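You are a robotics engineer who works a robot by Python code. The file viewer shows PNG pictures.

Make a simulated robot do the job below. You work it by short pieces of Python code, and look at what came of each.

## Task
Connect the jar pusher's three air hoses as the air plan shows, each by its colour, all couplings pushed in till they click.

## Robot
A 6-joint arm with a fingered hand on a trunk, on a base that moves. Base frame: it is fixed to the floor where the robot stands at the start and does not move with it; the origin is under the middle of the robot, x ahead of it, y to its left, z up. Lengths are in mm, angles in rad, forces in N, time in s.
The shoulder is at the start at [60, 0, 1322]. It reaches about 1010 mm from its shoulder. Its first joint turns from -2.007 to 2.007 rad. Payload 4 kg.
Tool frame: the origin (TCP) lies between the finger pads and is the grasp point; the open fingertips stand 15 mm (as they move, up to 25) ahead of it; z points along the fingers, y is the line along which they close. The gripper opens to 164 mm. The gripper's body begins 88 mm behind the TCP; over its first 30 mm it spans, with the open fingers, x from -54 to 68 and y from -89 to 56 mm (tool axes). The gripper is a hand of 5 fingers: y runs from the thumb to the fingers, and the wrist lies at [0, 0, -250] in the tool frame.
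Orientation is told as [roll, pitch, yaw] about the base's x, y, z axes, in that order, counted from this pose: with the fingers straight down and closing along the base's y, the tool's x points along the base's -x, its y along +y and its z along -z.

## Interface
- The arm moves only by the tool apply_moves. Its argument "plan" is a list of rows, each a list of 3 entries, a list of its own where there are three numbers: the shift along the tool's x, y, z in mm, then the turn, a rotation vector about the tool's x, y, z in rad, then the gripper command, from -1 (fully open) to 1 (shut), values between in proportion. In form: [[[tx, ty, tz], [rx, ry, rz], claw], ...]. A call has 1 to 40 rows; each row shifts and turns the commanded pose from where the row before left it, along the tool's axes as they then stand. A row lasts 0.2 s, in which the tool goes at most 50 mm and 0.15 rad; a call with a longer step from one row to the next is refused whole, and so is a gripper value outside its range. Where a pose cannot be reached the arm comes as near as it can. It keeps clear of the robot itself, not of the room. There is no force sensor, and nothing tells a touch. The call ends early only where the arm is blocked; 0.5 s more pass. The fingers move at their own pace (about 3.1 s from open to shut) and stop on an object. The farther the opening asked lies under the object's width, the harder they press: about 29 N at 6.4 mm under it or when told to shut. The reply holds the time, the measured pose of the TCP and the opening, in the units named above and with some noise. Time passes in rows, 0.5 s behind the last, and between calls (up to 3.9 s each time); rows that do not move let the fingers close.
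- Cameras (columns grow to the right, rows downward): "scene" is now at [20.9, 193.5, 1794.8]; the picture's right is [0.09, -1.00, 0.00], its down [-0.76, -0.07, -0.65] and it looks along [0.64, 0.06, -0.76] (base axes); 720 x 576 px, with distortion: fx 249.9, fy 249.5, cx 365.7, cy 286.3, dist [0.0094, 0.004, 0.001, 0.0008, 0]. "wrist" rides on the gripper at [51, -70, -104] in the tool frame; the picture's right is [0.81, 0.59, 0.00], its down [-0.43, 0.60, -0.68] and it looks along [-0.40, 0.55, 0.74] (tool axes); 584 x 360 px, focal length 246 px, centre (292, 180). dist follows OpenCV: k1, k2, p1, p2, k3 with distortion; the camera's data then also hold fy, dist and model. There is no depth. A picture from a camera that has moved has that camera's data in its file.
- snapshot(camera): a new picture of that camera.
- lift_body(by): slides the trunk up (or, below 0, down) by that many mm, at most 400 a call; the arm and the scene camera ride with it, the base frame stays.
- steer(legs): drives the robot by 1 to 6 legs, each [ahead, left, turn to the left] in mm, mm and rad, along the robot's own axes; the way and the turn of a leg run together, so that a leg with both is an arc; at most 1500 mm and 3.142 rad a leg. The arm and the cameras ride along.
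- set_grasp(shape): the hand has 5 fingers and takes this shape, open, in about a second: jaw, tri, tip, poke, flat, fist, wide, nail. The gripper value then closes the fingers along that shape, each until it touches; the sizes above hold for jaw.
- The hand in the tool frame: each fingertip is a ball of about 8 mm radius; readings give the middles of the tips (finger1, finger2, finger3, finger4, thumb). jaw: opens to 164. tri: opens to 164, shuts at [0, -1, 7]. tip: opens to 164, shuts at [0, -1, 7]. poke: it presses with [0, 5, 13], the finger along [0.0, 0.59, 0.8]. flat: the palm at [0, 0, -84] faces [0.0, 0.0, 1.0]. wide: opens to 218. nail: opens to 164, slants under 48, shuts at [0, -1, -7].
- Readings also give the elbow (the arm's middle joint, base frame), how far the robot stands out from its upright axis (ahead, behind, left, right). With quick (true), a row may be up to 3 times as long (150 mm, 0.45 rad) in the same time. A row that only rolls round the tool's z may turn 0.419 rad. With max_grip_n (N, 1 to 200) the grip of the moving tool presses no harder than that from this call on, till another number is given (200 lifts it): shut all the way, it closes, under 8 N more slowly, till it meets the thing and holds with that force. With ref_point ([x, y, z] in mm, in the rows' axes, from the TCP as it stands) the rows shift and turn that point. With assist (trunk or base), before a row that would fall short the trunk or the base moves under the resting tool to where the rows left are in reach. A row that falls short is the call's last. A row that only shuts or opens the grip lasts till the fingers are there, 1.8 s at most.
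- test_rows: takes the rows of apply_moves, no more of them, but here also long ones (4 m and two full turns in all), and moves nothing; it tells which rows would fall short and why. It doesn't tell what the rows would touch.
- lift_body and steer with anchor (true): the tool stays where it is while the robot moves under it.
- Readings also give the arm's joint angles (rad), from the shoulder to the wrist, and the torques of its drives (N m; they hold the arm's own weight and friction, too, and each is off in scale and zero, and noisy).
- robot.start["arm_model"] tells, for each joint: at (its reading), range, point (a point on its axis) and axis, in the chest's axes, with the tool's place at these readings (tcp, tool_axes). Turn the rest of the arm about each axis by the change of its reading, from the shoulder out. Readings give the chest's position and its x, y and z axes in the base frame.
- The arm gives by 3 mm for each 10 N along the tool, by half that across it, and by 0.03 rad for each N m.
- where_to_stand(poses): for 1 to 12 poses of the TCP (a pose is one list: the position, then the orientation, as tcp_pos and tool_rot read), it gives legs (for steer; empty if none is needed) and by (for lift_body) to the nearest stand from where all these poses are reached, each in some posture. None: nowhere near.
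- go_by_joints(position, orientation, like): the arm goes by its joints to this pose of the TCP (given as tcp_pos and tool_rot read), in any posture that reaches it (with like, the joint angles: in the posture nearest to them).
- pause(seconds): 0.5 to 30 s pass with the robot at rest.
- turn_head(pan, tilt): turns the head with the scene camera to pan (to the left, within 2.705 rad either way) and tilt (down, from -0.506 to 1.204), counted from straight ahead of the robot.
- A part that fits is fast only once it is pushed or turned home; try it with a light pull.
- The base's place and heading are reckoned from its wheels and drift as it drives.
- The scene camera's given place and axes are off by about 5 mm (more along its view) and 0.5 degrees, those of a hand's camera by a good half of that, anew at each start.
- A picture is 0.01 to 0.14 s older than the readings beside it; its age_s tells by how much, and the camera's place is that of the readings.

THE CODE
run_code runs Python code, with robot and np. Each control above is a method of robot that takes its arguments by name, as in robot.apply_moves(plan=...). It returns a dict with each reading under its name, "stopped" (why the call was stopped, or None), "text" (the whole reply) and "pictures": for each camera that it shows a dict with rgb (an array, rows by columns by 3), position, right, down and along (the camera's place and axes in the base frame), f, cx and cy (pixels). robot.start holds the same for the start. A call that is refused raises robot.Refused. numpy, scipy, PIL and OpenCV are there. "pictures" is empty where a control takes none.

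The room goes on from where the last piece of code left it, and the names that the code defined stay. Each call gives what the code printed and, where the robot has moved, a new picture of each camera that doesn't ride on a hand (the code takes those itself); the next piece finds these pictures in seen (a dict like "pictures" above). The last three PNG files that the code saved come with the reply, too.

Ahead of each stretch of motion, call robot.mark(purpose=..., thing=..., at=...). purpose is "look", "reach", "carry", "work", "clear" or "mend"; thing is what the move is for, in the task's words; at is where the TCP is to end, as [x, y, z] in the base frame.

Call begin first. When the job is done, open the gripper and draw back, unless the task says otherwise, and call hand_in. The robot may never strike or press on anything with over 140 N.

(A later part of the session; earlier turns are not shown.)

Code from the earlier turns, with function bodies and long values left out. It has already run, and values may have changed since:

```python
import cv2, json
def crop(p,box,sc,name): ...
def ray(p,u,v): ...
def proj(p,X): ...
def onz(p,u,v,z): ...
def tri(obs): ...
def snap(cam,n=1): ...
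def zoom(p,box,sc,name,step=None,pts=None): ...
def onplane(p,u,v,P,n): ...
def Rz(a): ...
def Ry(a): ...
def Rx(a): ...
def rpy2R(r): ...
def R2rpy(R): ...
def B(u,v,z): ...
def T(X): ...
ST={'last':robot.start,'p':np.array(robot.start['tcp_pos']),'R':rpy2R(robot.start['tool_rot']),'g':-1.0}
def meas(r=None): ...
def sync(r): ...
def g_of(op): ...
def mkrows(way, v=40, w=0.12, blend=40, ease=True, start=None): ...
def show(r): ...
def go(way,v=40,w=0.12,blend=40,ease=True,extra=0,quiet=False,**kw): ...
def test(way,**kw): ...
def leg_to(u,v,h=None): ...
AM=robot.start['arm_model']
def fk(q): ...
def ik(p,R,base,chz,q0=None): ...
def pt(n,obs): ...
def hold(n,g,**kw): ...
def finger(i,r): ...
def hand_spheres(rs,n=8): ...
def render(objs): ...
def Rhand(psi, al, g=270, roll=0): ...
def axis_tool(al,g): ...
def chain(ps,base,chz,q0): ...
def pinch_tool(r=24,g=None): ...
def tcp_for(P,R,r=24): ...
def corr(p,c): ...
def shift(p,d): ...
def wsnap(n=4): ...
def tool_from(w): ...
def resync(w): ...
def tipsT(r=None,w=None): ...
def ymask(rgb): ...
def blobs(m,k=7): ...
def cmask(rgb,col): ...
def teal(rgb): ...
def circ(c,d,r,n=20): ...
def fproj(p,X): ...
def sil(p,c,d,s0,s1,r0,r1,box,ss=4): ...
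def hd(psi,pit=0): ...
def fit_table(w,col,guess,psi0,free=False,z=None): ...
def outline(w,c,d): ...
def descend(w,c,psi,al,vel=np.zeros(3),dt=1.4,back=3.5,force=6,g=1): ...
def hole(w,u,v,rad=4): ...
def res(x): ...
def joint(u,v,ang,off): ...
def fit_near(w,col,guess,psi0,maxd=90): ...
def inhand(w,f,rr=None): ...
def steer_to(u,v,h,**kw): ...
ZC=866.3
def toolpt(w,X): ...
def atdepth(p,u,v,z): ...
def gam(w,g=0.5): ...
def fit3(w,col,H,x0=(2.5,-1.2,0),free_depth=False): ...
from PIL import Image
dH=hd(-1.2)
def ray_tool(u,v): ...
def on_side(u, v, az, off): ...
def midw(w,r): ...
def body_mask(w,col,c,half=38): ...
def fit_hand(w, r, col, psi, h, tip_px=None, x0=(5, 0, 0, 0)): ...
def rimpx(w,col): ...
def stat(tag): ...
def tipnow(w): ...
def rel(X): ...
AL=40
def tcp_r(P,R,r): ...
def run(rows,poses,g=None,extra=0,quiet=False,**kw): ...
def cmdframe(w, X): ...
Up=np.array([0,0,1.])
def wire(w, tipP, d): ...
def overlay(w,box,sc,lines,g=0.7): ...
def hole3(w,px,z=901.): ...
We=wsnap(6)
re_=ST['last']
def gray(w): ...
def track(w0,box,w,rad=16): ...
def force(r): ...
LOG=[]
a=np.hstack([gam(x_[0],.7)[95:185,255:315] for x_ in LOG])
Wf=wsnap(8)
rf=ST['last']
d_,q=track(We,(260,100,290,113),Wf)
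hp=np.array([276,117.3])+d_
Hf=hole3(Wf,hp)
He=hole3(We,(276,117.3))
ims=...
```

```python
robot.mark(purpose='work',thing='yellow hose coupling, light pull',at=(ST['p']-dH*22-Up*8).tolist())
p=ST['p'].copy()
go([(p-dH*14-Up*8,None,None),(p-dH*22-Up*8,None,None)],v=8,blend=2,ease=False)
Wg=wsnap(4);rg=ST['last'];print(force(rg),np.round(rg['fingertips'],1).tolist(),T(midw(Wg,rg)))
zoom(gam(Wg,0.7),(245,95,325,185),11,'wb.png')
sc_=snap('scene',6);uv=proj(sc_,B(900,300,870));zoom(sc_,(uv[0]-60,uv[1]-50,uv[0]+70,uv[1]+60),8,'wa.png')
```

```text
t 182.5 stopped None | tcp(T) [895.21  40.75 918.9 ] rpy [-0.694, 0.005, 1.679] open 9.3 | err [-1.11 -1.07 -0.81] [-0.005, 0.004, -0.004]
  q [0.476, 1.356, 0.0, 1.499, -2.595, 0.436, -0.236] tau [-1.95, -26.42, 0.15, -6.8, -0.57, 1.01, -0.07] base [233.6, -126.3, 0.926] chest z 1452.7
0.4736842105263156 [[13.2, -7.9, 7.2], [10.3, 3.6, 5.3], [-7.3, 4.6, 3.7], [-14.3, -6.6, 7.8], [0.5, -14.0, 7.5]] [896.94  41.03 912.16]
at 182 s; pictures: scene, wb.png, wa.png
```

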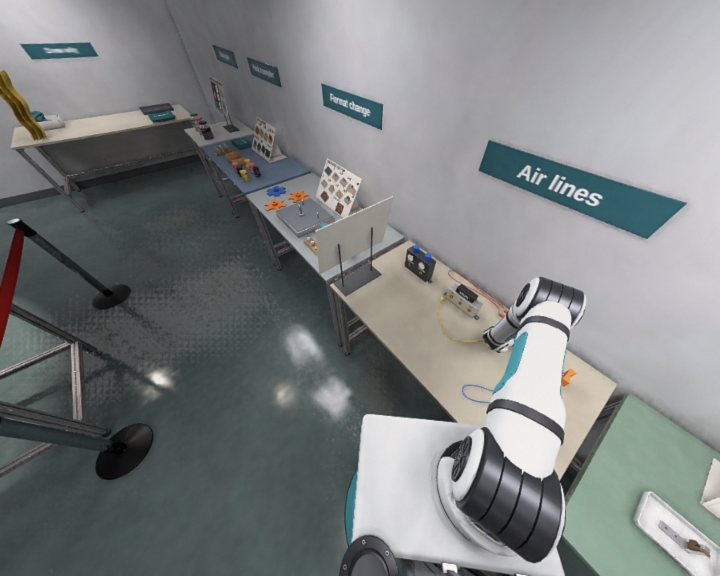

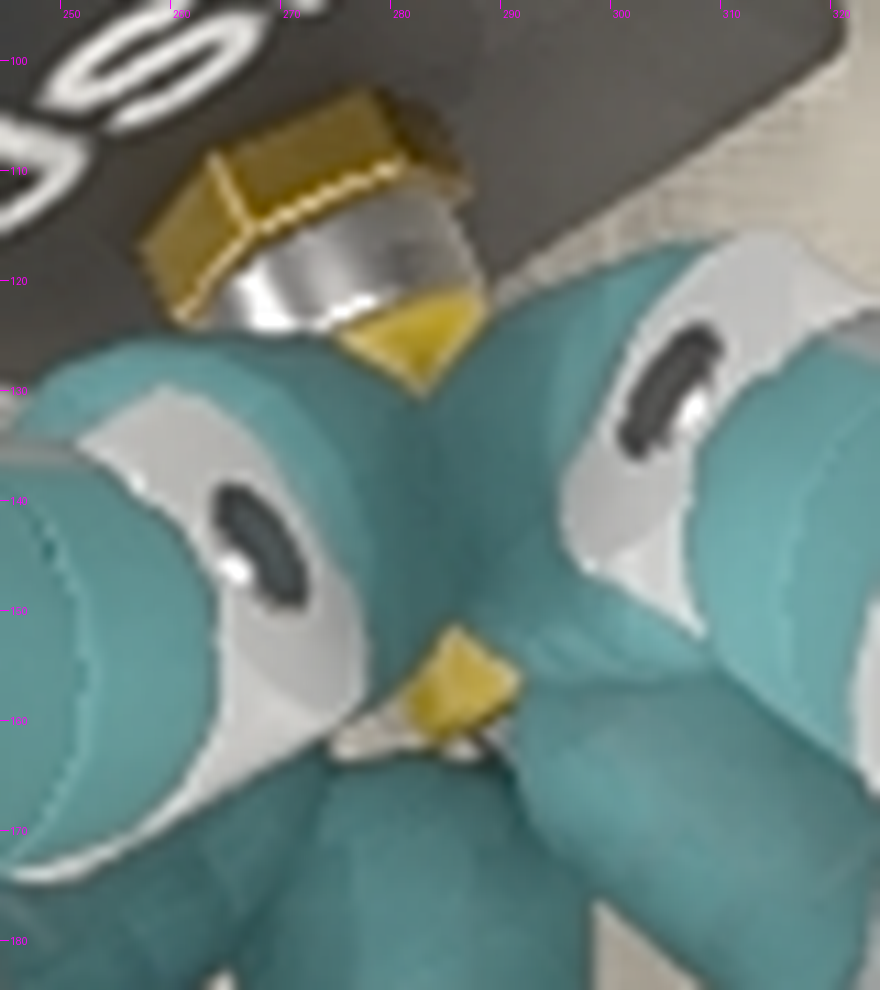

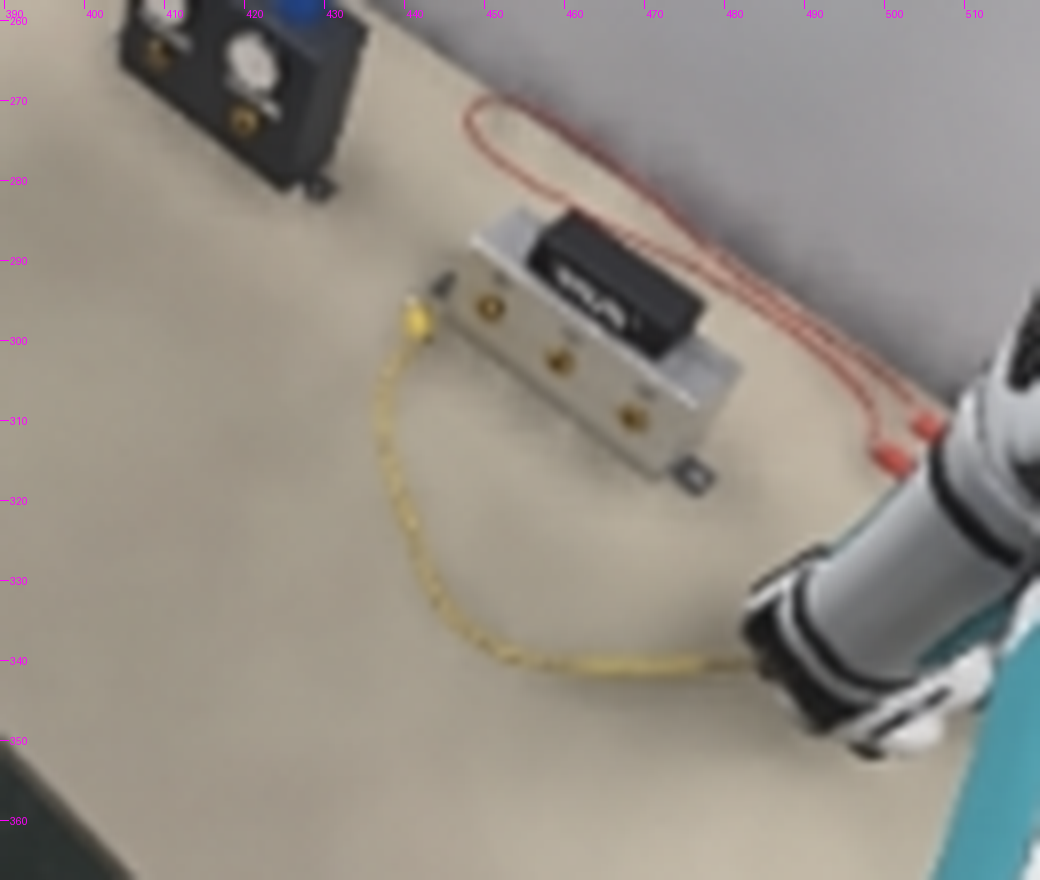

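```python
print(AM['range'])
for px in [(441.7,297.5),(440.8,294.6),(441.5,300.5),(437.5,306),(437.7,315),(443,331),(453,339.5),(470,340.5),(484,340.5)]: print(px,T(onz(sc_,*px,ZC)).round(0))
for nm,px in [('P',(450.7,295.8)),('A',(459.3,302.5)),('B',(468.5,309.7)),('2bar',(409.3,264.2))]: print(nm,T(onz(sc_,*px,901)).round(0))
for nm,px in [('r1',(501,315)),('r2',(505.3,310.6)),('loop',(448.5,271))]: print(nm,T(onz(sc_,*px,ZC)).round(0))
zoom(sc_,(425,280,465,315),24,'wa.png')
zoom(gam(Wg,0.8),(0,180,200,360),5,'wb.png')
```

```text
[[-1.95477, 1.95477], [-0.31416, 2.70526], [0.0, 0.0], [0.03491, 2.56563], [-2.86234, 2.86234], [-1.41372, 1.41372], [-3.00197, 3.00197]]
(441.7, 297.5) [924. 373. 866.]
(440.8, 294.6) [936. 389. 866.]
(441.5, 300.5) [907. 361. 866.]
(437.5, 306) [863. 350. 866.]
(437.7, 315) [821. 313. 866.]
(443, 331) [769. 237. 866.]
(453, 339.5) [769. 178. 866.]
(470, 340.5) [827. 124. 866.]
(484, 340.5) [877.  83. 866.]
P [942. 339. 901.]
A [941. 283. 901.]
B [939. 227. 901.]
2bar [943. 638. 901.]
r1 [1067.  113.  866.]
r2 [1109.  114.  866.]
loop [1109.  476.  866.]
at 182 s; pictures: wa.png, wb.png
```

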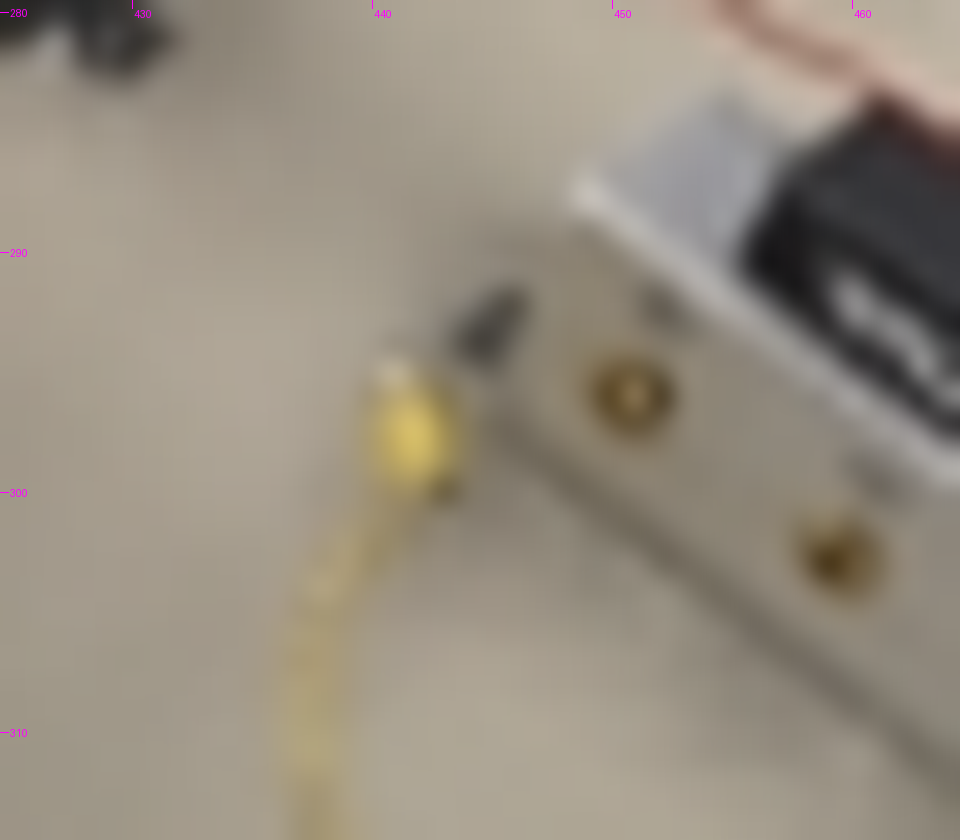

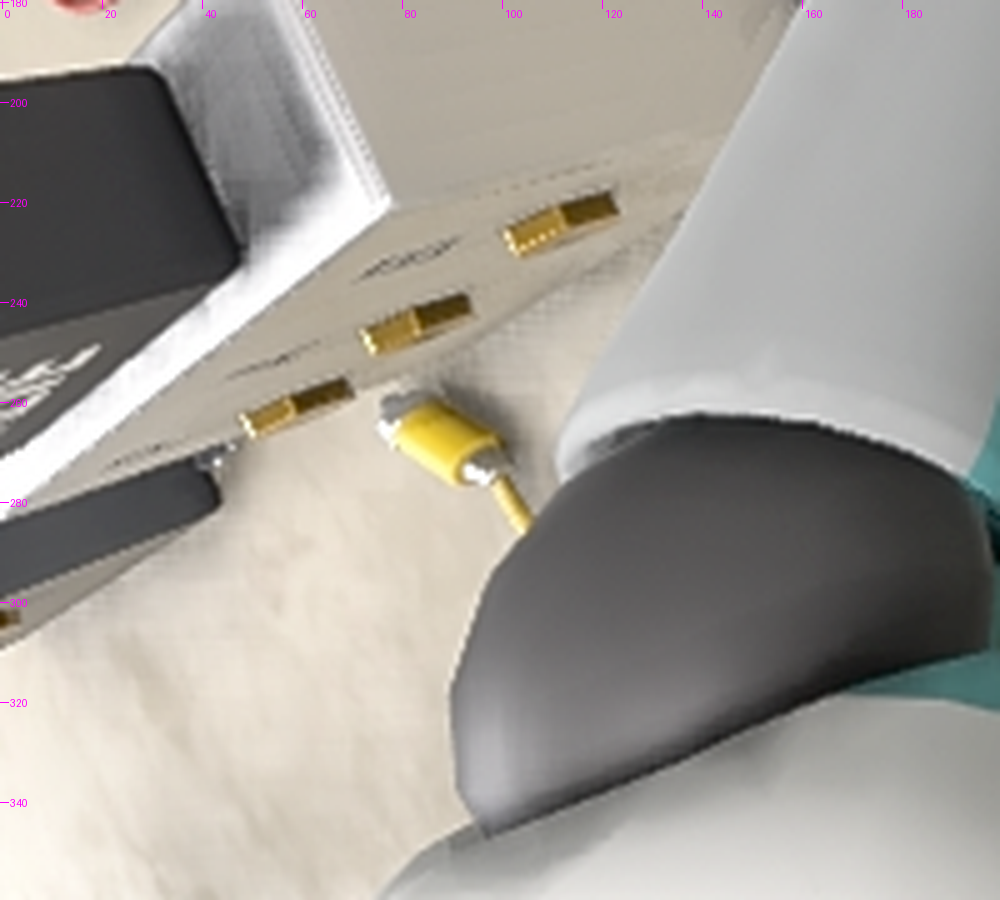

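```python
for px in [(95.5,274),(79,263),(87,268),(99,276),(105,285)]: print(px,T(onz(Wg,*px,ZC)).round(1))
for nm,px in [('B',(112,225.5)),('A',(83,246)),('P',(59,262.5))]: print(nm,T(onz(Wg,*px,901)).round(1))
b=ST['last']['robot x, y, heading'];q0=ST['last']['joint angles']
def pose(u,v,z,psi,al=40,r=21): 
    R=Rhand(psi,al);return (tcp_r(B(u,v,z),R,r),R)
for dz in [80,120,160]:
    ps=[(ST['p']+[0,0,-dz],ST['R']),pose(870,120,960-dz,0),pose(893,348,890,10),pose(902,374,868,10),pose(850,330,905,5),pose(880,227,904,0),pose(915,227,912,0)]
    print(dz)
    for o in chain(ps,b,1452-dz,q0): print('  ',o)
```

```text
(95.5, 274) [910.7 353.  866.3]
(79, 263) [933.7 375.9 866.3]
(87, 268) [922.7 364.3 866.3]
(99, 276) [906.4 348.1 866.3]
(105, 285) [893.3 344.5 866.3]
B [935.3 226.  901. ]
A [935.6 280.4 901. ]
P [936.3 333.5 901. ]
80
   ([0.32, 1.23, 0.0, 1.57, -2.34, 0.42, -0.39], 'minlim', 0.28, 'jump', 0.03, 'err', 0, 'elbow', [564.0, 42.0, 1455.0], 'wrist', [718.0, 120.0, 1088.0])
   ([0.06, 1.46, 0.0, 0.95, -1.27, 0.36, -1.44], 'minlim', 0.59, 'jump', 0.13, 'err', 0, 'elbow', [521.0, 122.0, 1373.0], 'wrist', [743.0, 322.0, 1098.0])
   ([0.04, 1.62, 0.0, 0.68, -1.03, 0.42, -1.69], 'minlim', 0.65, 'jump', 0.03, 'err', 0, 'elbow', [513.0, 124.0, 1316.0], 'wrist', [752.0, 348.0, 1076.0])
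   ([0.02, 1.33, 0.0, 1.2, -1.48, 0.42, -1.11], 'minlim', 0.71, 'jump', 0.07, 'err', 0, 'elbow', [508.0, 131.0, 1420.0], 'wrist', [698.0, 317.0, 1113.0])
   ([0.17, 1.26, 0.0, 1.36, -1.76, 0.39, -0.86], 'minlim', 1.0, 'jump', 0.03, 'err', 0, 'elbow', [538.0, 89.0, 1443.0], 'wrist', [728.0, 227.0, 1112.0])
   ([0.2, 1.3, 0.0, 1.25, -1.59, 0.37, -1.08], 'minlim', 1.02, 'jump', 0.02, 'err', 0, 'elbow', [547.0, 81.0, 1431.0], 'wrist', [763.0, 227.0, 1120.0])
120
   ([0.32, 1.23, 0.0, 1.57, -2.34, 0.42, -0.39], 'minlim', 0.28, 'jump', 0.03, 'err', 0, 'elbow', [564.0, 42.0, 1415.0], 'wrist', [718.0, 120.0, 1048.0])
   ([0.06, 1.35, 0.0, 1.05, -1.25, 0.37, -1.46], 'minlim', 0.59, 'jump', 0.13, 'err', 0, 'elbow', [519.0, 121.0, 1371.0], 'wrist', [743.0, 322.0, 1098.0])
   ([0.04, 1.49, 0.0, 0.83, -1.06, 0.41, -1.66], 'minlim', 0.79, 'jump', 0.02, 'err', 0, 'elbow', [516.0, 127.0, 1322.0], 'wrist', [752.0, 348.0, 1076.0])
   ([0.02, 1.23, 0.0, 1.27, -1.43, 0.42, -1.16], 'minlim', 0.85, 'jump', 0.06, 'err', 0, 'elbow', [504.0, 127.0, 1414.0], 'wrist', [698.0, 317.0, 1113.0])
   ([0.17, 1.16, 0.0, 1.43, -1.7, 0.39, -0.93], 'minlim', 0.99, 'jump', 0.03, 'err', 0, 'elbow', [531.0, 84.0, 1437.0], 'wrist', [728.0, 227.0, 1112.0])
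   ([0.2, 1.2, 0.0, 1.32, -1.53, 0.37, -1.14], 'minlim', 1.03, 'jump', 0.02, 'err', 0, 'elbow', [541.0, 77.0, 1425.0], 'wrist', [763.0, 227.0, 1120.0])
160
   ([0.32, 1.23, 0.0, 1.57, -2.34, 0.42, -0.39], 'minlim', 0.28, 'jump', 0.03, 'err', 0, 'elbow', [564.0, 42.0, 1375.0], 'wrist', [718.0, 120.0, 1008.0])
   ([0.06, 1.26, 0.0, 1.13, -1.21, 0.37, -1.52], 'minlim', 0.59, 'jump', 0.12, 'err', 0, 'elbow', [515.0, 117.0, 1365.0], 'wrist', [743.0, 322.0, 1098.0])
   ([0.04, 1.38, 0.0, 0.93, -1.05, 0.41, -1.66], 'minlim', 0.9, 'jump', 0.02, 'err', 0, 'elbow', [515.0, 127.0, 1321.0], 'wrist', [752.0, 348.0, 1076.0])
   ([0.02, 1.14, 0.0, 1.34, -1.37, 0.43, -1.24], 'minlim', 0.94, 'jump', 0.05, 'err', 0, 'elbow', [497.0, 120.0, 1406.0], 'wrist', [698.0, 317.0, 1113.0])
   ([0.17, 1.07, 0.0, 1.49, -1.61, 0.39, -1.02], 'minlim', 0.99, 'jump', 0.02, 'err', 0, 'elbow', [522.0, 78.0, 1428.0], 'wrist', [728.0, 227.0, 1112.0])
   ([0.2, 1.11, 0.0, 1.38, -1.44, 0.37, -1.23], 'minlim', 1.03, 'jump', 0.02, 'err', 0, 'elbow', [532.0, 71.0, 1416.0], 'wrist', [763.0, 227.0, 1120.0])
at 182 s; pictures: none, as the robot has not moved
```

```python
ph,Rh=pose(893,346,893,10,r=18)
p0=ST['p'].copy()
robot.mark(purpose='clear',thing='yellow hose coupling in PUSH',at=(p0-dH*12+Up*40).tolist())
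rows,poses=mkrows([(p0-dH*3+Up*6,None,None),(p0-dH*14+Up*45,None,None),(ph+Up*100,Rh,None)],v=42,w=0.12,blend=40)
gs=[g_of(30)]*4+[g_of(20)]*(len(rows)-4)
rows=[[[0,0,0],[0,0,0],g_of(30)]]+rows;poses=[(p0,ST['R'],g_of(30))]+poses;gs=[g_of(30)]+gs
print(len(rows))
run(rows,poses,g=gs)
Wt=wsnap(2)
def body(by,**kw):
    r=robot.lift_body(by=by,**kw);ST['last']=r
    if not kw.get('anchor'): ST['p']=ST['p']+[0,0,by]
    show(r);return r
ft=fit_near(Wt,'y',B(922,368,ZC),48);print(ft and (T(ft[0]),ft[1:3]))
Image.fromarray(Wt['rgb']).resize((1168,720),Image.LANCZOS).save('w.png')
```

```text
12
t 186.3 stopped None | tcp(T) [ 899.38  347.2  1008.6 ] rpy [-0.697, 0.005, 1.883] open 20.7 | err [-0.17  0.04  0.88] [-0.005, -0.0, 0.005]
  q [0.07, 1.379, 0.0, 1.044, -1.302, 0.358, -1.421] tau [-0.03, -29.14, 0.29, -8.67, -0.38, 0.1, -0.04] base [233.3, -126.4, 0.926] chest z 1452.1
(array([944.67, 292.48, 866.3 ]), (np.float64(72.35051005975569), np.float64(248.0)))
at 186 s; pictures: scene, w.png
```

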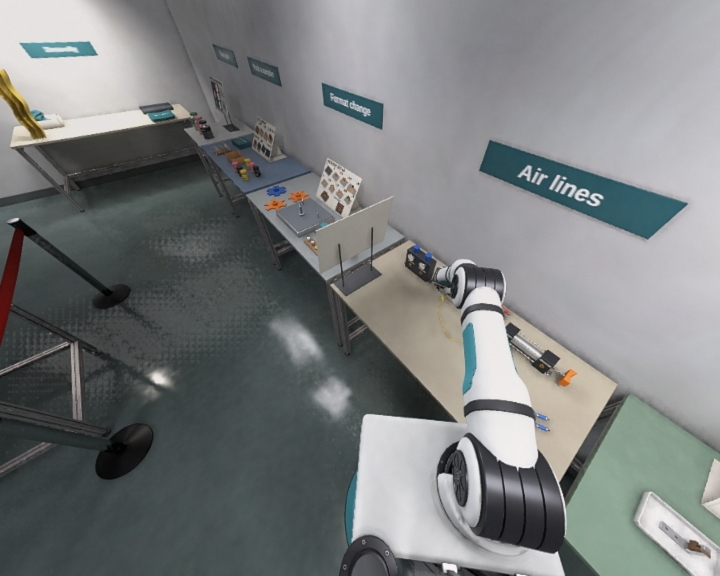

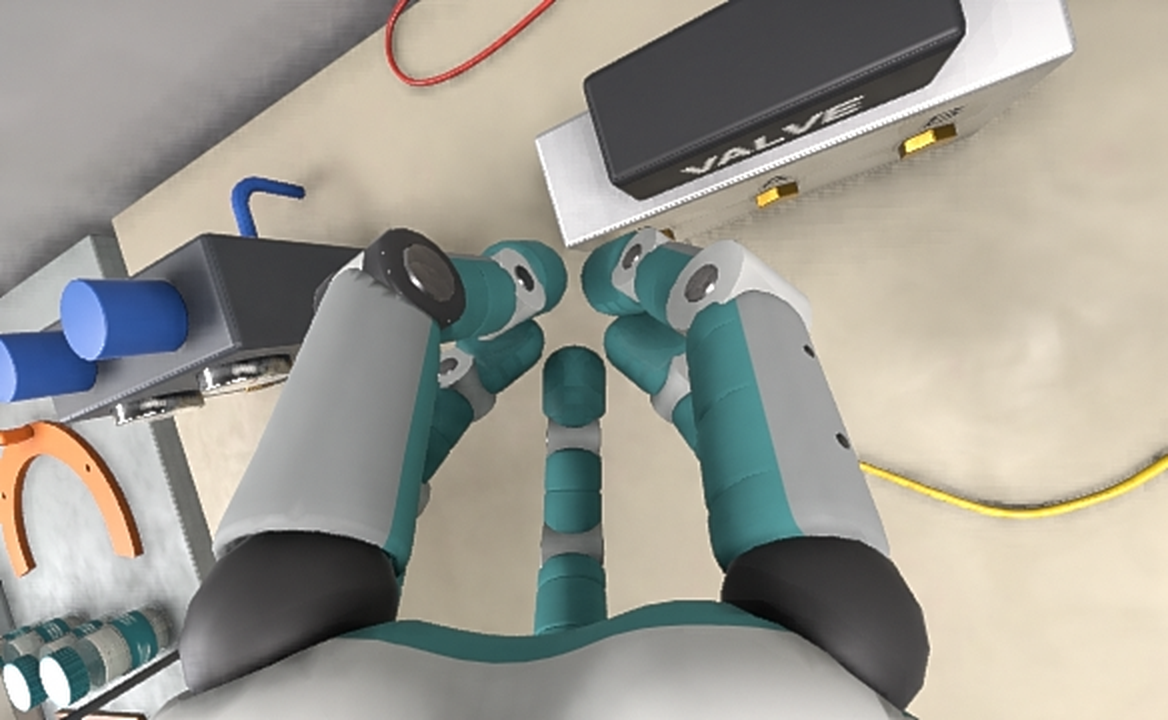

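```python
robot.mark(purpose='reach',thing='second yellow hose coupling',at=ph.tolist())
body(-100)
W1=wsnap(4);r1=ST['last'];print(np.round(r1['fingertips'],1).tolist(),T(midw(W1,r1)))
f=fit_near(W1,'y',B(922,368,ZC),48,maxd=25);print(f and (T(f[0]),f[1:3]))
zoom(gam(W1,0.8),(220,90,400,270),5,'wb.png',pts=None if f is None else outline(W1,f[0],hd(f[1])))
```

```text
t 188.0 stopped None | tcp(T) [901.26 347.66 908.6 ] rpy [-0.697, 0.005, 1.883] open 20.7 | err [1.71 0.5  0.88] [-0.005, -0.0, 0.005]
  q [0.072, 1.384, 0.0, 1.037, -1.3, 0.358, -1.424] tau [-0.46, -28.25, 0.62, -9.35, -0.22, 0.24, -0.13] base [233.3, -126.4, 0.926] chest z 1355.3
[[16.7, -5.0, 7.0], [10.0, 14.1, 6.2], [-10.4, 14.1, 6.3], [-17.6, -6.2, 5.5], [0.7, -17.5, 6.2]] [896.09 346.61 894.81]
(array([948.32, 349.78, 866.3 ]), (np.float64(60.73911196638584), np.float64(473.0)))
at 188 s; pictures: scene, wb.png
```

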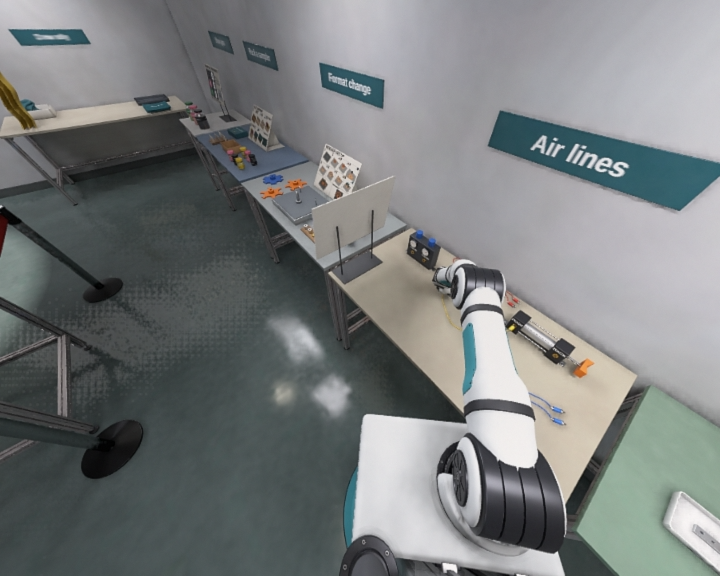

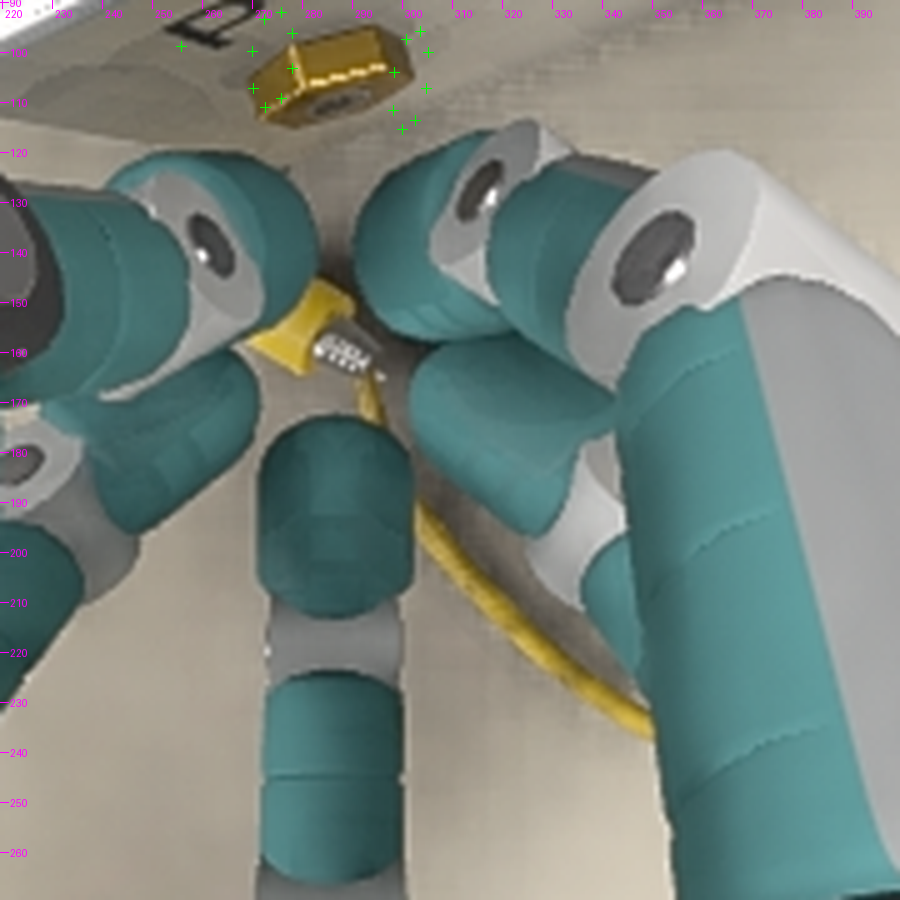

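```python
for nm,px,z in [('rimL',(280.5,164.3),ZC),('rimR',(290,151),ZC),('rim',(285,157.3),ZC),('cone',(293.5,163.5),ZC),('h1',(295,172.5),864.5),('h2',(304,193),862),('h3',(320,213),861.5),('h4',(348,234),861.5),('P',(286.5,110.5),901)]: print(nm,T(onz(W1,*px,z)).round(1))
f=fit_table(W1,'y',onz(W1,273,149,ZC),50);print(T(f[0]),f[1:3],T(f[0]+hd(f[1])*25.8))
for nm,px in [('B',(464,69.5)),('A',(388,96.5))]: print(nm,T(onz(Wt,*px,901)).round(1))
for nm,px,z in [('valve FL',(283,123.5),938),('valve BL',(268,68.5),938),('valve FR',(537,24),938),('sol FL',(306,91),972),('sol BL',(292,40),972),('red loop',(209,41),861.5),('bench BL',(56,109),859.5),('bench B',(215,0),859.5)]: print(nm,T(onz(Wt,*px,z)).round(1))
zoom(gam(W1,0.8),(250,120,330,200),11,'wb.png',pts=outline(W1,f[0],hd(f[1])))
```

```text
rimL [909.5 368.7 866.3]
rimR [916.4 358.5 866.3]
rim [913.3 363.7 866.3]
cone [907.1 358.8 866.3]
h1 [900.7 360.4 864.5]
h2 [884.3 359.3 862. ]
h3 [867.1 352.1 861.5]
h4 [848.2 336.7 861.5]
P [934.7 339.9 901. ]
[948.46 350.14 866.3 ] (np.float64(60.7368597525051), np.float64(473.2)) [961.07 372.64 866.3 ]
B [937.6 232.3 901. ]
A [938.9 287.3 901. ]
valve FL [942.6 370.6 938. ]
valve BL [989.5 369.1 938. ]
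valve FR [940.9 204.3 938. ]
sol FL [948.9 335.4 972. ]
sol BL [982.8 334.5 972. ]
red loop [1091.   463.5  861.5]
bench BL [1140.5  818.6  859.5]
bench B [1131.7  439.4  859.5]
at 188 s; pictures: wb.png
```

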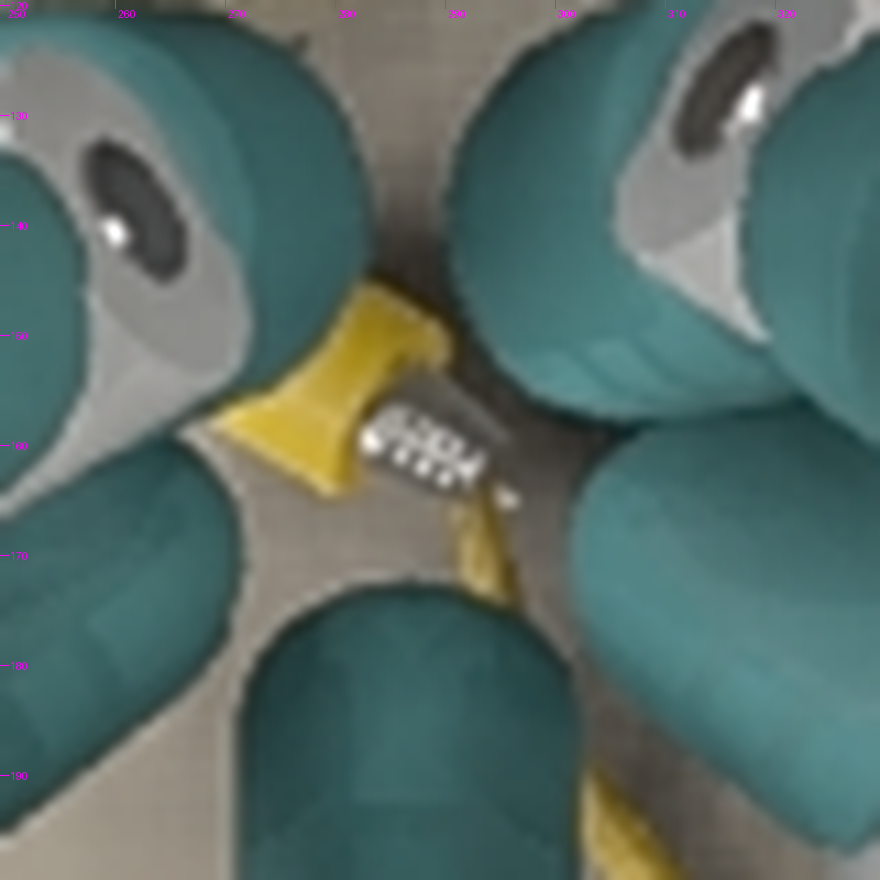

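```python
R2=Rhand(8,AL)
A_=cmdframe(W1,B(902.8,359.9,868.0));B_=cmdframe(W1,B(897,376,868.0));print(T(A_),T(B_))
robot.mark(purpose='reach',thing='second yellow hose coupling',at=tcp_r(B_,R2,18).tolist())
go([(tcp_r(A_+Up*9,R2,18),R2,None),(tcp_r(A_,R2,18),R2,None),(tcp_r(B_,R2,18),R2,None)],v=8,w=0.1,blend=2.5)
W2=wsnap(4);r2=ST['last'];print(np.round(r2['fingertips'],1).tolist(),T(midw(W2,r2)))
f=fit_table(W2,'y',B(919,376,ZC),12);print(T(f[0]),f[1:3],inhand(W2,f))
zoom(gam(W2,0.8),(235,90,355,220),7,'wb.png',pts=outline(W2,f[0],hd(f[1])))
```

```text
[899.52 359.35 868.  ] [893.72 375.45 868.  ]
t 190.1 stopped None | tcp(T) [900.16 377.16 882.7 ] rpy [-0.695, 0.006, 1.844] open 20.8 | err [-0.15  0.78 -0.02] [-0.007, 0.001, 0.001]
  q [0.031, 1.534, 0.0, 0.799, -1.093, 0.438, -1.588] tau [-0.37, -28.83, 0.33, -9.19, -0.39, -0.11, -0.03] base [233.3, -126.4, 0.926] chest z 1355.3
[[16.7, -5.0, 7.0], [10.6, 14.0, 6.1], [-10.1, 14.3, 5.6], [-17.6, -6.2, 5.5], [0.7, -17.5, 6.2]] [895.25 377.18 869.61]
[912.31 386.55 866.3 ] (np.float64(2.2674355256109293), np.float64(220.7)) {'ahead_of_rear': -6.8, 'left': 8.7, 'tipz': 869.6}
at 190 s; pictures: scene, wb.png
```

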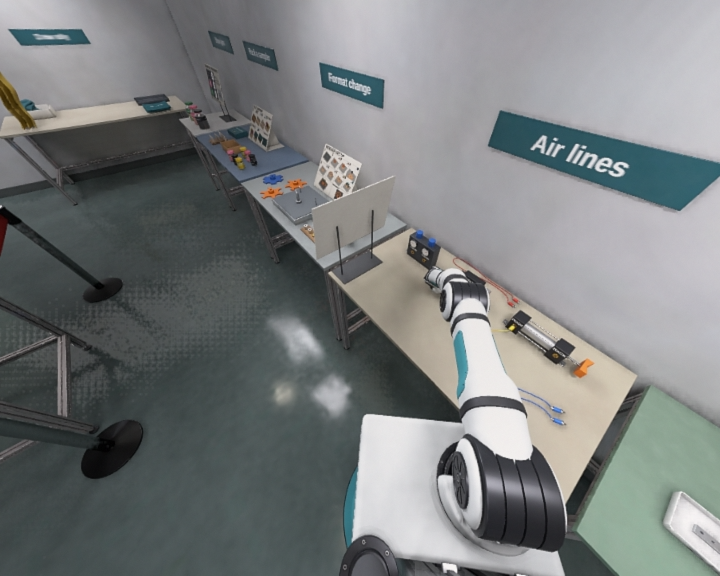

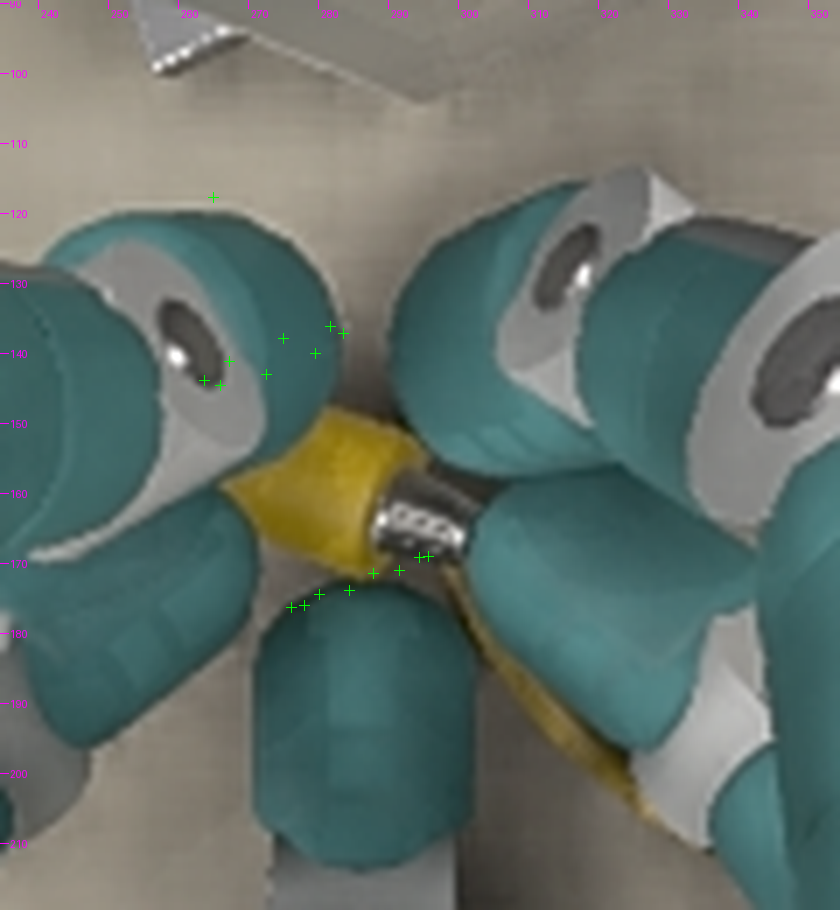

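```python
p0=ST['p'].copy();Pm=p0+ST['R']@np.array([0,0.809*18,7.])
robot.mark(purpose='carry',thing='second yellow hose coupling toward valve port B',at=tcp_r(B(876,287,869),R2,11).tolist())
pc=tcp_r(Pm+[0,0,-0.3]-1.0*hd(8),R2,11)
rows,poses=mkrows([(pc,None,None)],v=4,ease=False)
run(rows,poses,g=g_of(4),extra=2,max_grip_n=14)
Wa=wsnap(1);print(np.round(ST['last']['fingertips'],1).tolist())
E_=B(876,287,872)
go([(pc+Up*5-hd(8)*6,None,None),(tcp_r(E_+Up*2,R2,11),None,None)],v=22,blend=8)
W2=wsnap(4);r2=ST['last'];print(np.round(r2['fingertips'],1).tolist(),T(midw(W2,r2)))
zoom(gam(Wa,0.8),(215,70,375,250),5,'wa.png')
zoom(gam(W2,0.8),(215,70,375,250),5,'wb.png')
```

```text
t 191.4 stopped None | tcp(T) [896.21 377.79 881.6 ] rpy [-0.698, 0.003, 1.845] open 6.7 | err [1.19 2.16 2.82] [-0.003, -0.001, 0.002]
  q [0.026, 1.531, 0.0, 0.817, -1.126, 0.433, -1.55] tau [0.57, -26.79, 0.52, -8.21, -0.2, 0.21, -0.04] base [233.3, -126.4, 0.926] chest z 1354.1
[[10.3, -3.4, 6.8], [8.1, 7.6, 7.4], [-5.2, 8.4, 4.8], [-11.2, -5.2, 6.4], [-0.5, -9.8, 5.3]]
t 193.2 stopped None | tcp(T) [879.59 287.5  885.  ] rpy [-0.697, 0.004, 1.846] open 6.0 | err [ 1.3   0.18 -0.08] [-0.004, 0.0, 0.003]
  q [0.113, 1.325, 0.0, 1.262, -1.761, 0.346, -0.939] tau [-0.34, -27.36, 0.41, -8.08, -0.17, 0.63, -0.14] base [233.3, -126.4, 0.926] chest z 1354.8
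[[9.6, -3.0, 7.6], [8.9, 8.8, 7.0], [-5.7, 7.3, 5.5], [-11.5, -3.7, 6.2], [-0.5, -9.8, 5.3]] [879.37 286.41 875.64]
at 193 s; pictures: scene, wa.png, wb.png
```

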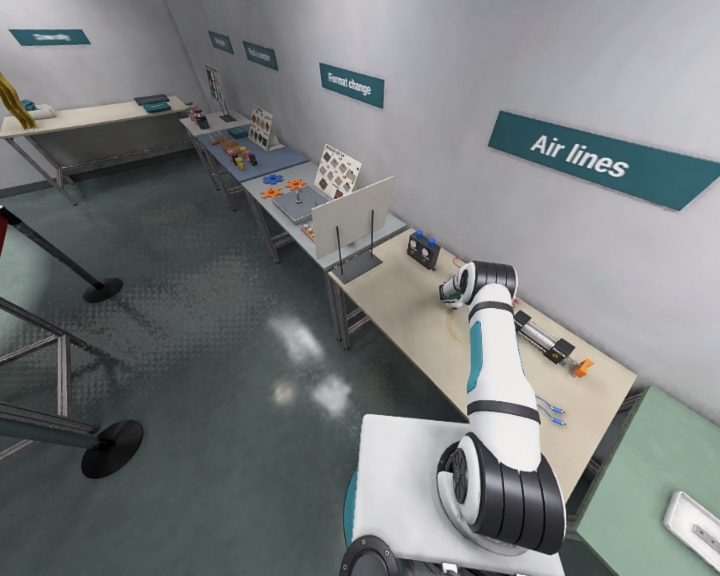

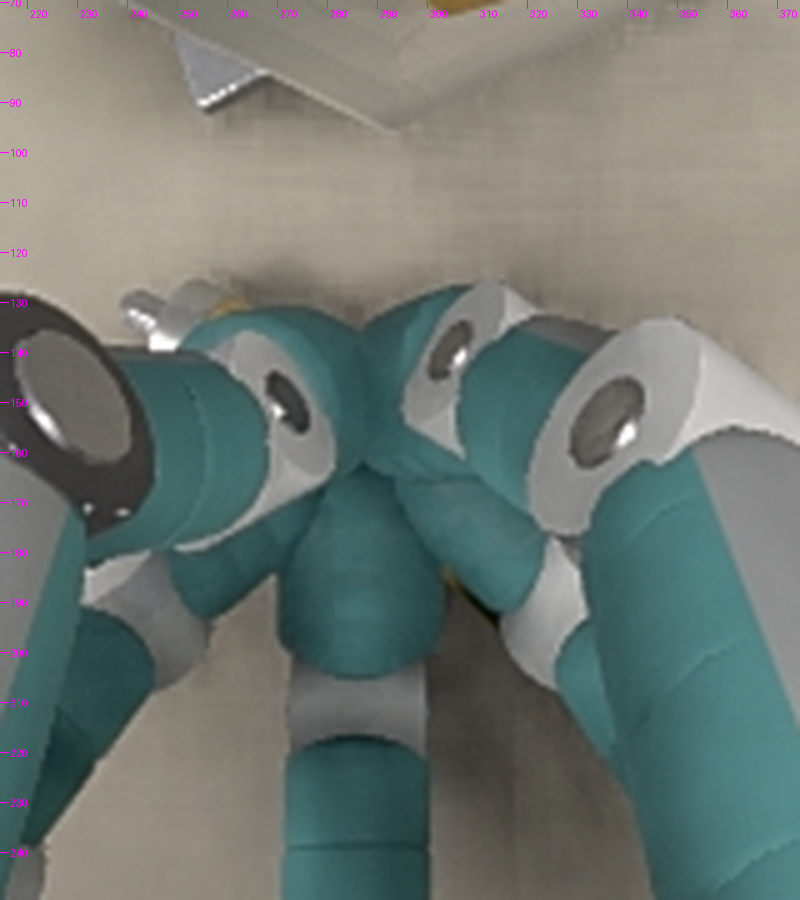

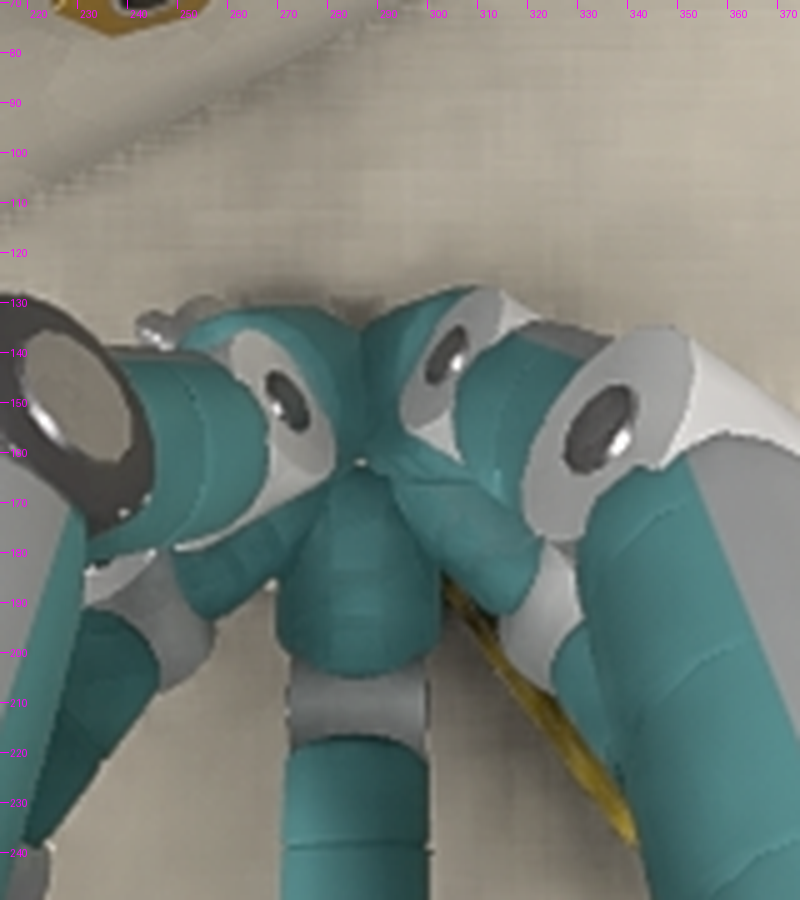

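```python
sc_=snap('scene',8);uv=proj(sc_,B(820,230,862));zoom(sc_,(uv[0]-50,uv[1]-50,uv[0]+70,uv[1]+40),9,'wa.png',pts=proj(sc_,[B(u,v,862) for u in (700,800,900) for v in (100,200,300)]))
Image.fromarray(W2['rgb']).resize((1168,720),Image.LANCZOS).save('w.png')
q0=ST['last']['joint angles']
for psi in [10,20,25,30,33]:
    p_,R_=pose(878,280,868,psi);print(psi,chain([(ST['p'],ST['R']),(p_,R_)],b,1354.8,q0))
```

```text
10 [([0.13, 1.34, 0.0, 1.25, -1.83, 0.32, -0.92], 'minlim', 1.04, 'jump', 0.01, 'err', 0, 'elbow', [534.0, 102.0, 1399.0], 'wrist', [728.0, 254.0, 1076.0])]
20 [([0.17, 1.32, 0.0, 1.3, -2.28, 0.23, -0.64], 'minlim', 0.58, 'jump', 0.06, 'err', 0, 'elbow', [542.0, 90.0, 1405.0], 'wrist', [735.0, 228.0, 1076.0])]
25 [([0.19, 1.31, 0.0, 1.31, -2.59, 0.2, -0.42], 'minlim', 0.27, 'jump', 0.1, 'err', 0, 'elbow', [546.0, 83.0, 1407.0], 'wrist', [740.0, 216.0, 1076.0])]
30 [([0.22, 1.31, 0.0, 1.32, -2.95, 0.18, -0.15], 'minlim', -0.09, 'jump', 0.15, 'err', 0, 'elbow', [551.0, 77.0, 1408.0], 'wrist', [746.0, 204.0, 1076.0])]
33 [([0.23, 1.31, 0.0, 1.32, -3.18, 0.18, 0.03], 'minlim', -0.32, 'jump', 0.18, 'err', 0, 'elbow', [553.0, 73.0, 1408.0], 'wrist', [750.0, 197.0, 1076.0])]
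at 193 s; pictures: wa.png, w.png
```

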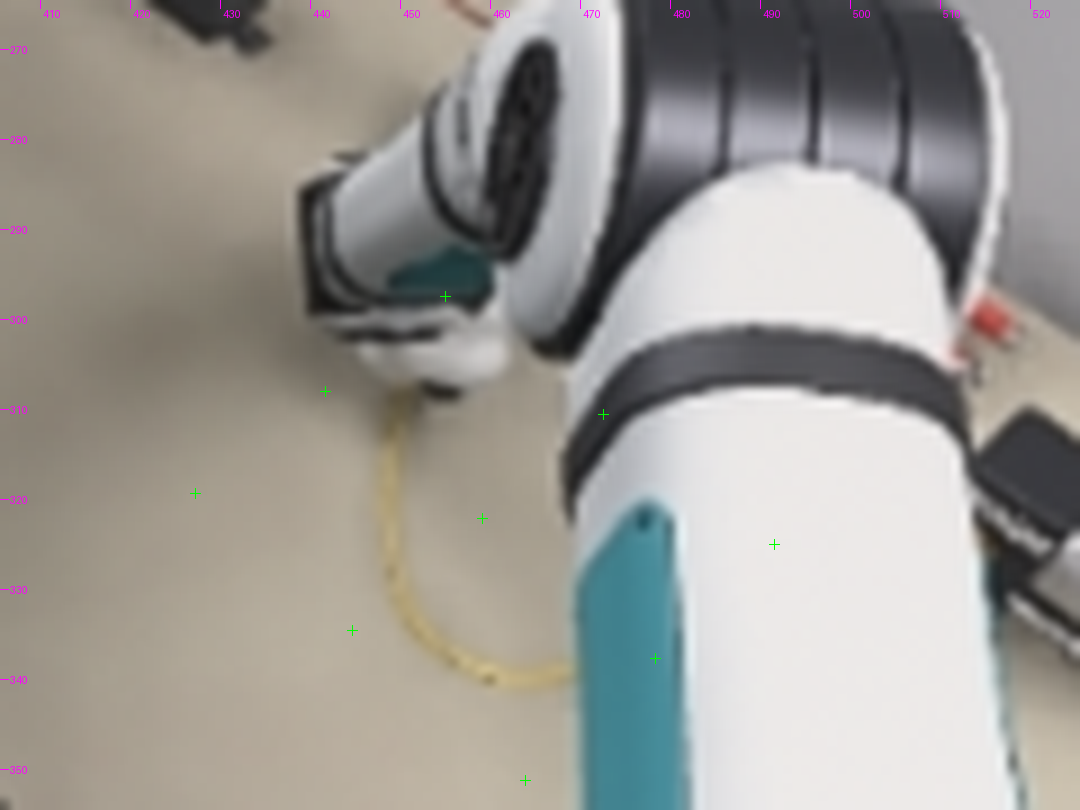

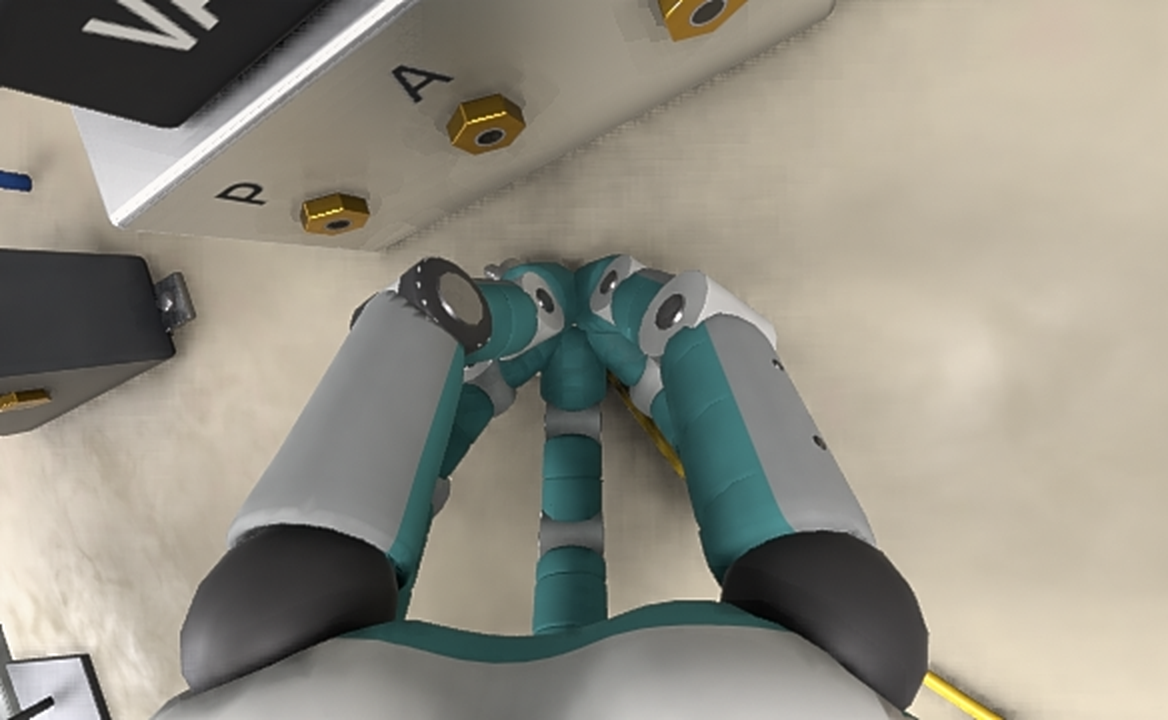

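```python
for nm,w_,px in [('Wa',Wa,(238.7,130.2)),('W2',W2,(241.7,134.6))]:
    m=midw(w_,r2);print(nm,T(m))
    for z in [864,866.3,869,872]:
        X=onz(w_,*px,z);v=X-m;print('  ',z,'F %.1f L %.1f'%(v@hd(8),v@hd(98)),'dist %.1f'%np.linalg.norm(v),'ang %.1f'%np.degrees(np.arctan2(v@hd(98),v@hd(8))))
for nm,px in [('P',(169,111.7)),('A',(245,68)),('B',(354,6))]: print(nm,T(onz(W2,*px,901)).round(1))
for px in [(195,123),(290,73),(410,8)]: print('foot',T(onz(W2,*px,859.5)).round(1))
zoom(gam(W2,0.7),(225,115,275,155),18,'wb.png')
zoom(W2,(140,0,400,140),4,'wa.png')
```

```text
Wa [896.33 376.82 870.65]
   864 F 41.8 L 26.1 dist 49.7 ang 32.0
   866.3 F 40.9 L 24.9 dist 48.0 ang 31.3
   869 F 39.9 L 23.4 dist 46.2 ang 30.4
   872 F 38.7 L 21.7 dist 44.4 ang 29.3
W2 [879.37 286.41 875.64]
   864 F 39.9 L 28.2 dist 50.2 ang 35.3
   866.3 F 39.1 L 26.9 dist 48.4 ang 34.6
   869 F 38.1 L 25.5 dist 46.3 ang 33.7
   872 F 37.1 L 23.8 dist 44.2 ang 32.7
P [933.9 337.7 901. ]
A [933.2 284.4 901. ]
B [932.3 231.1 901. ]
foot [938.8 357.4 859.5]
foot [938.2 275.8 859.5]
foot [938.6 205.6 859.5]
at 193 s; pictures: wb.png, wa.png
```

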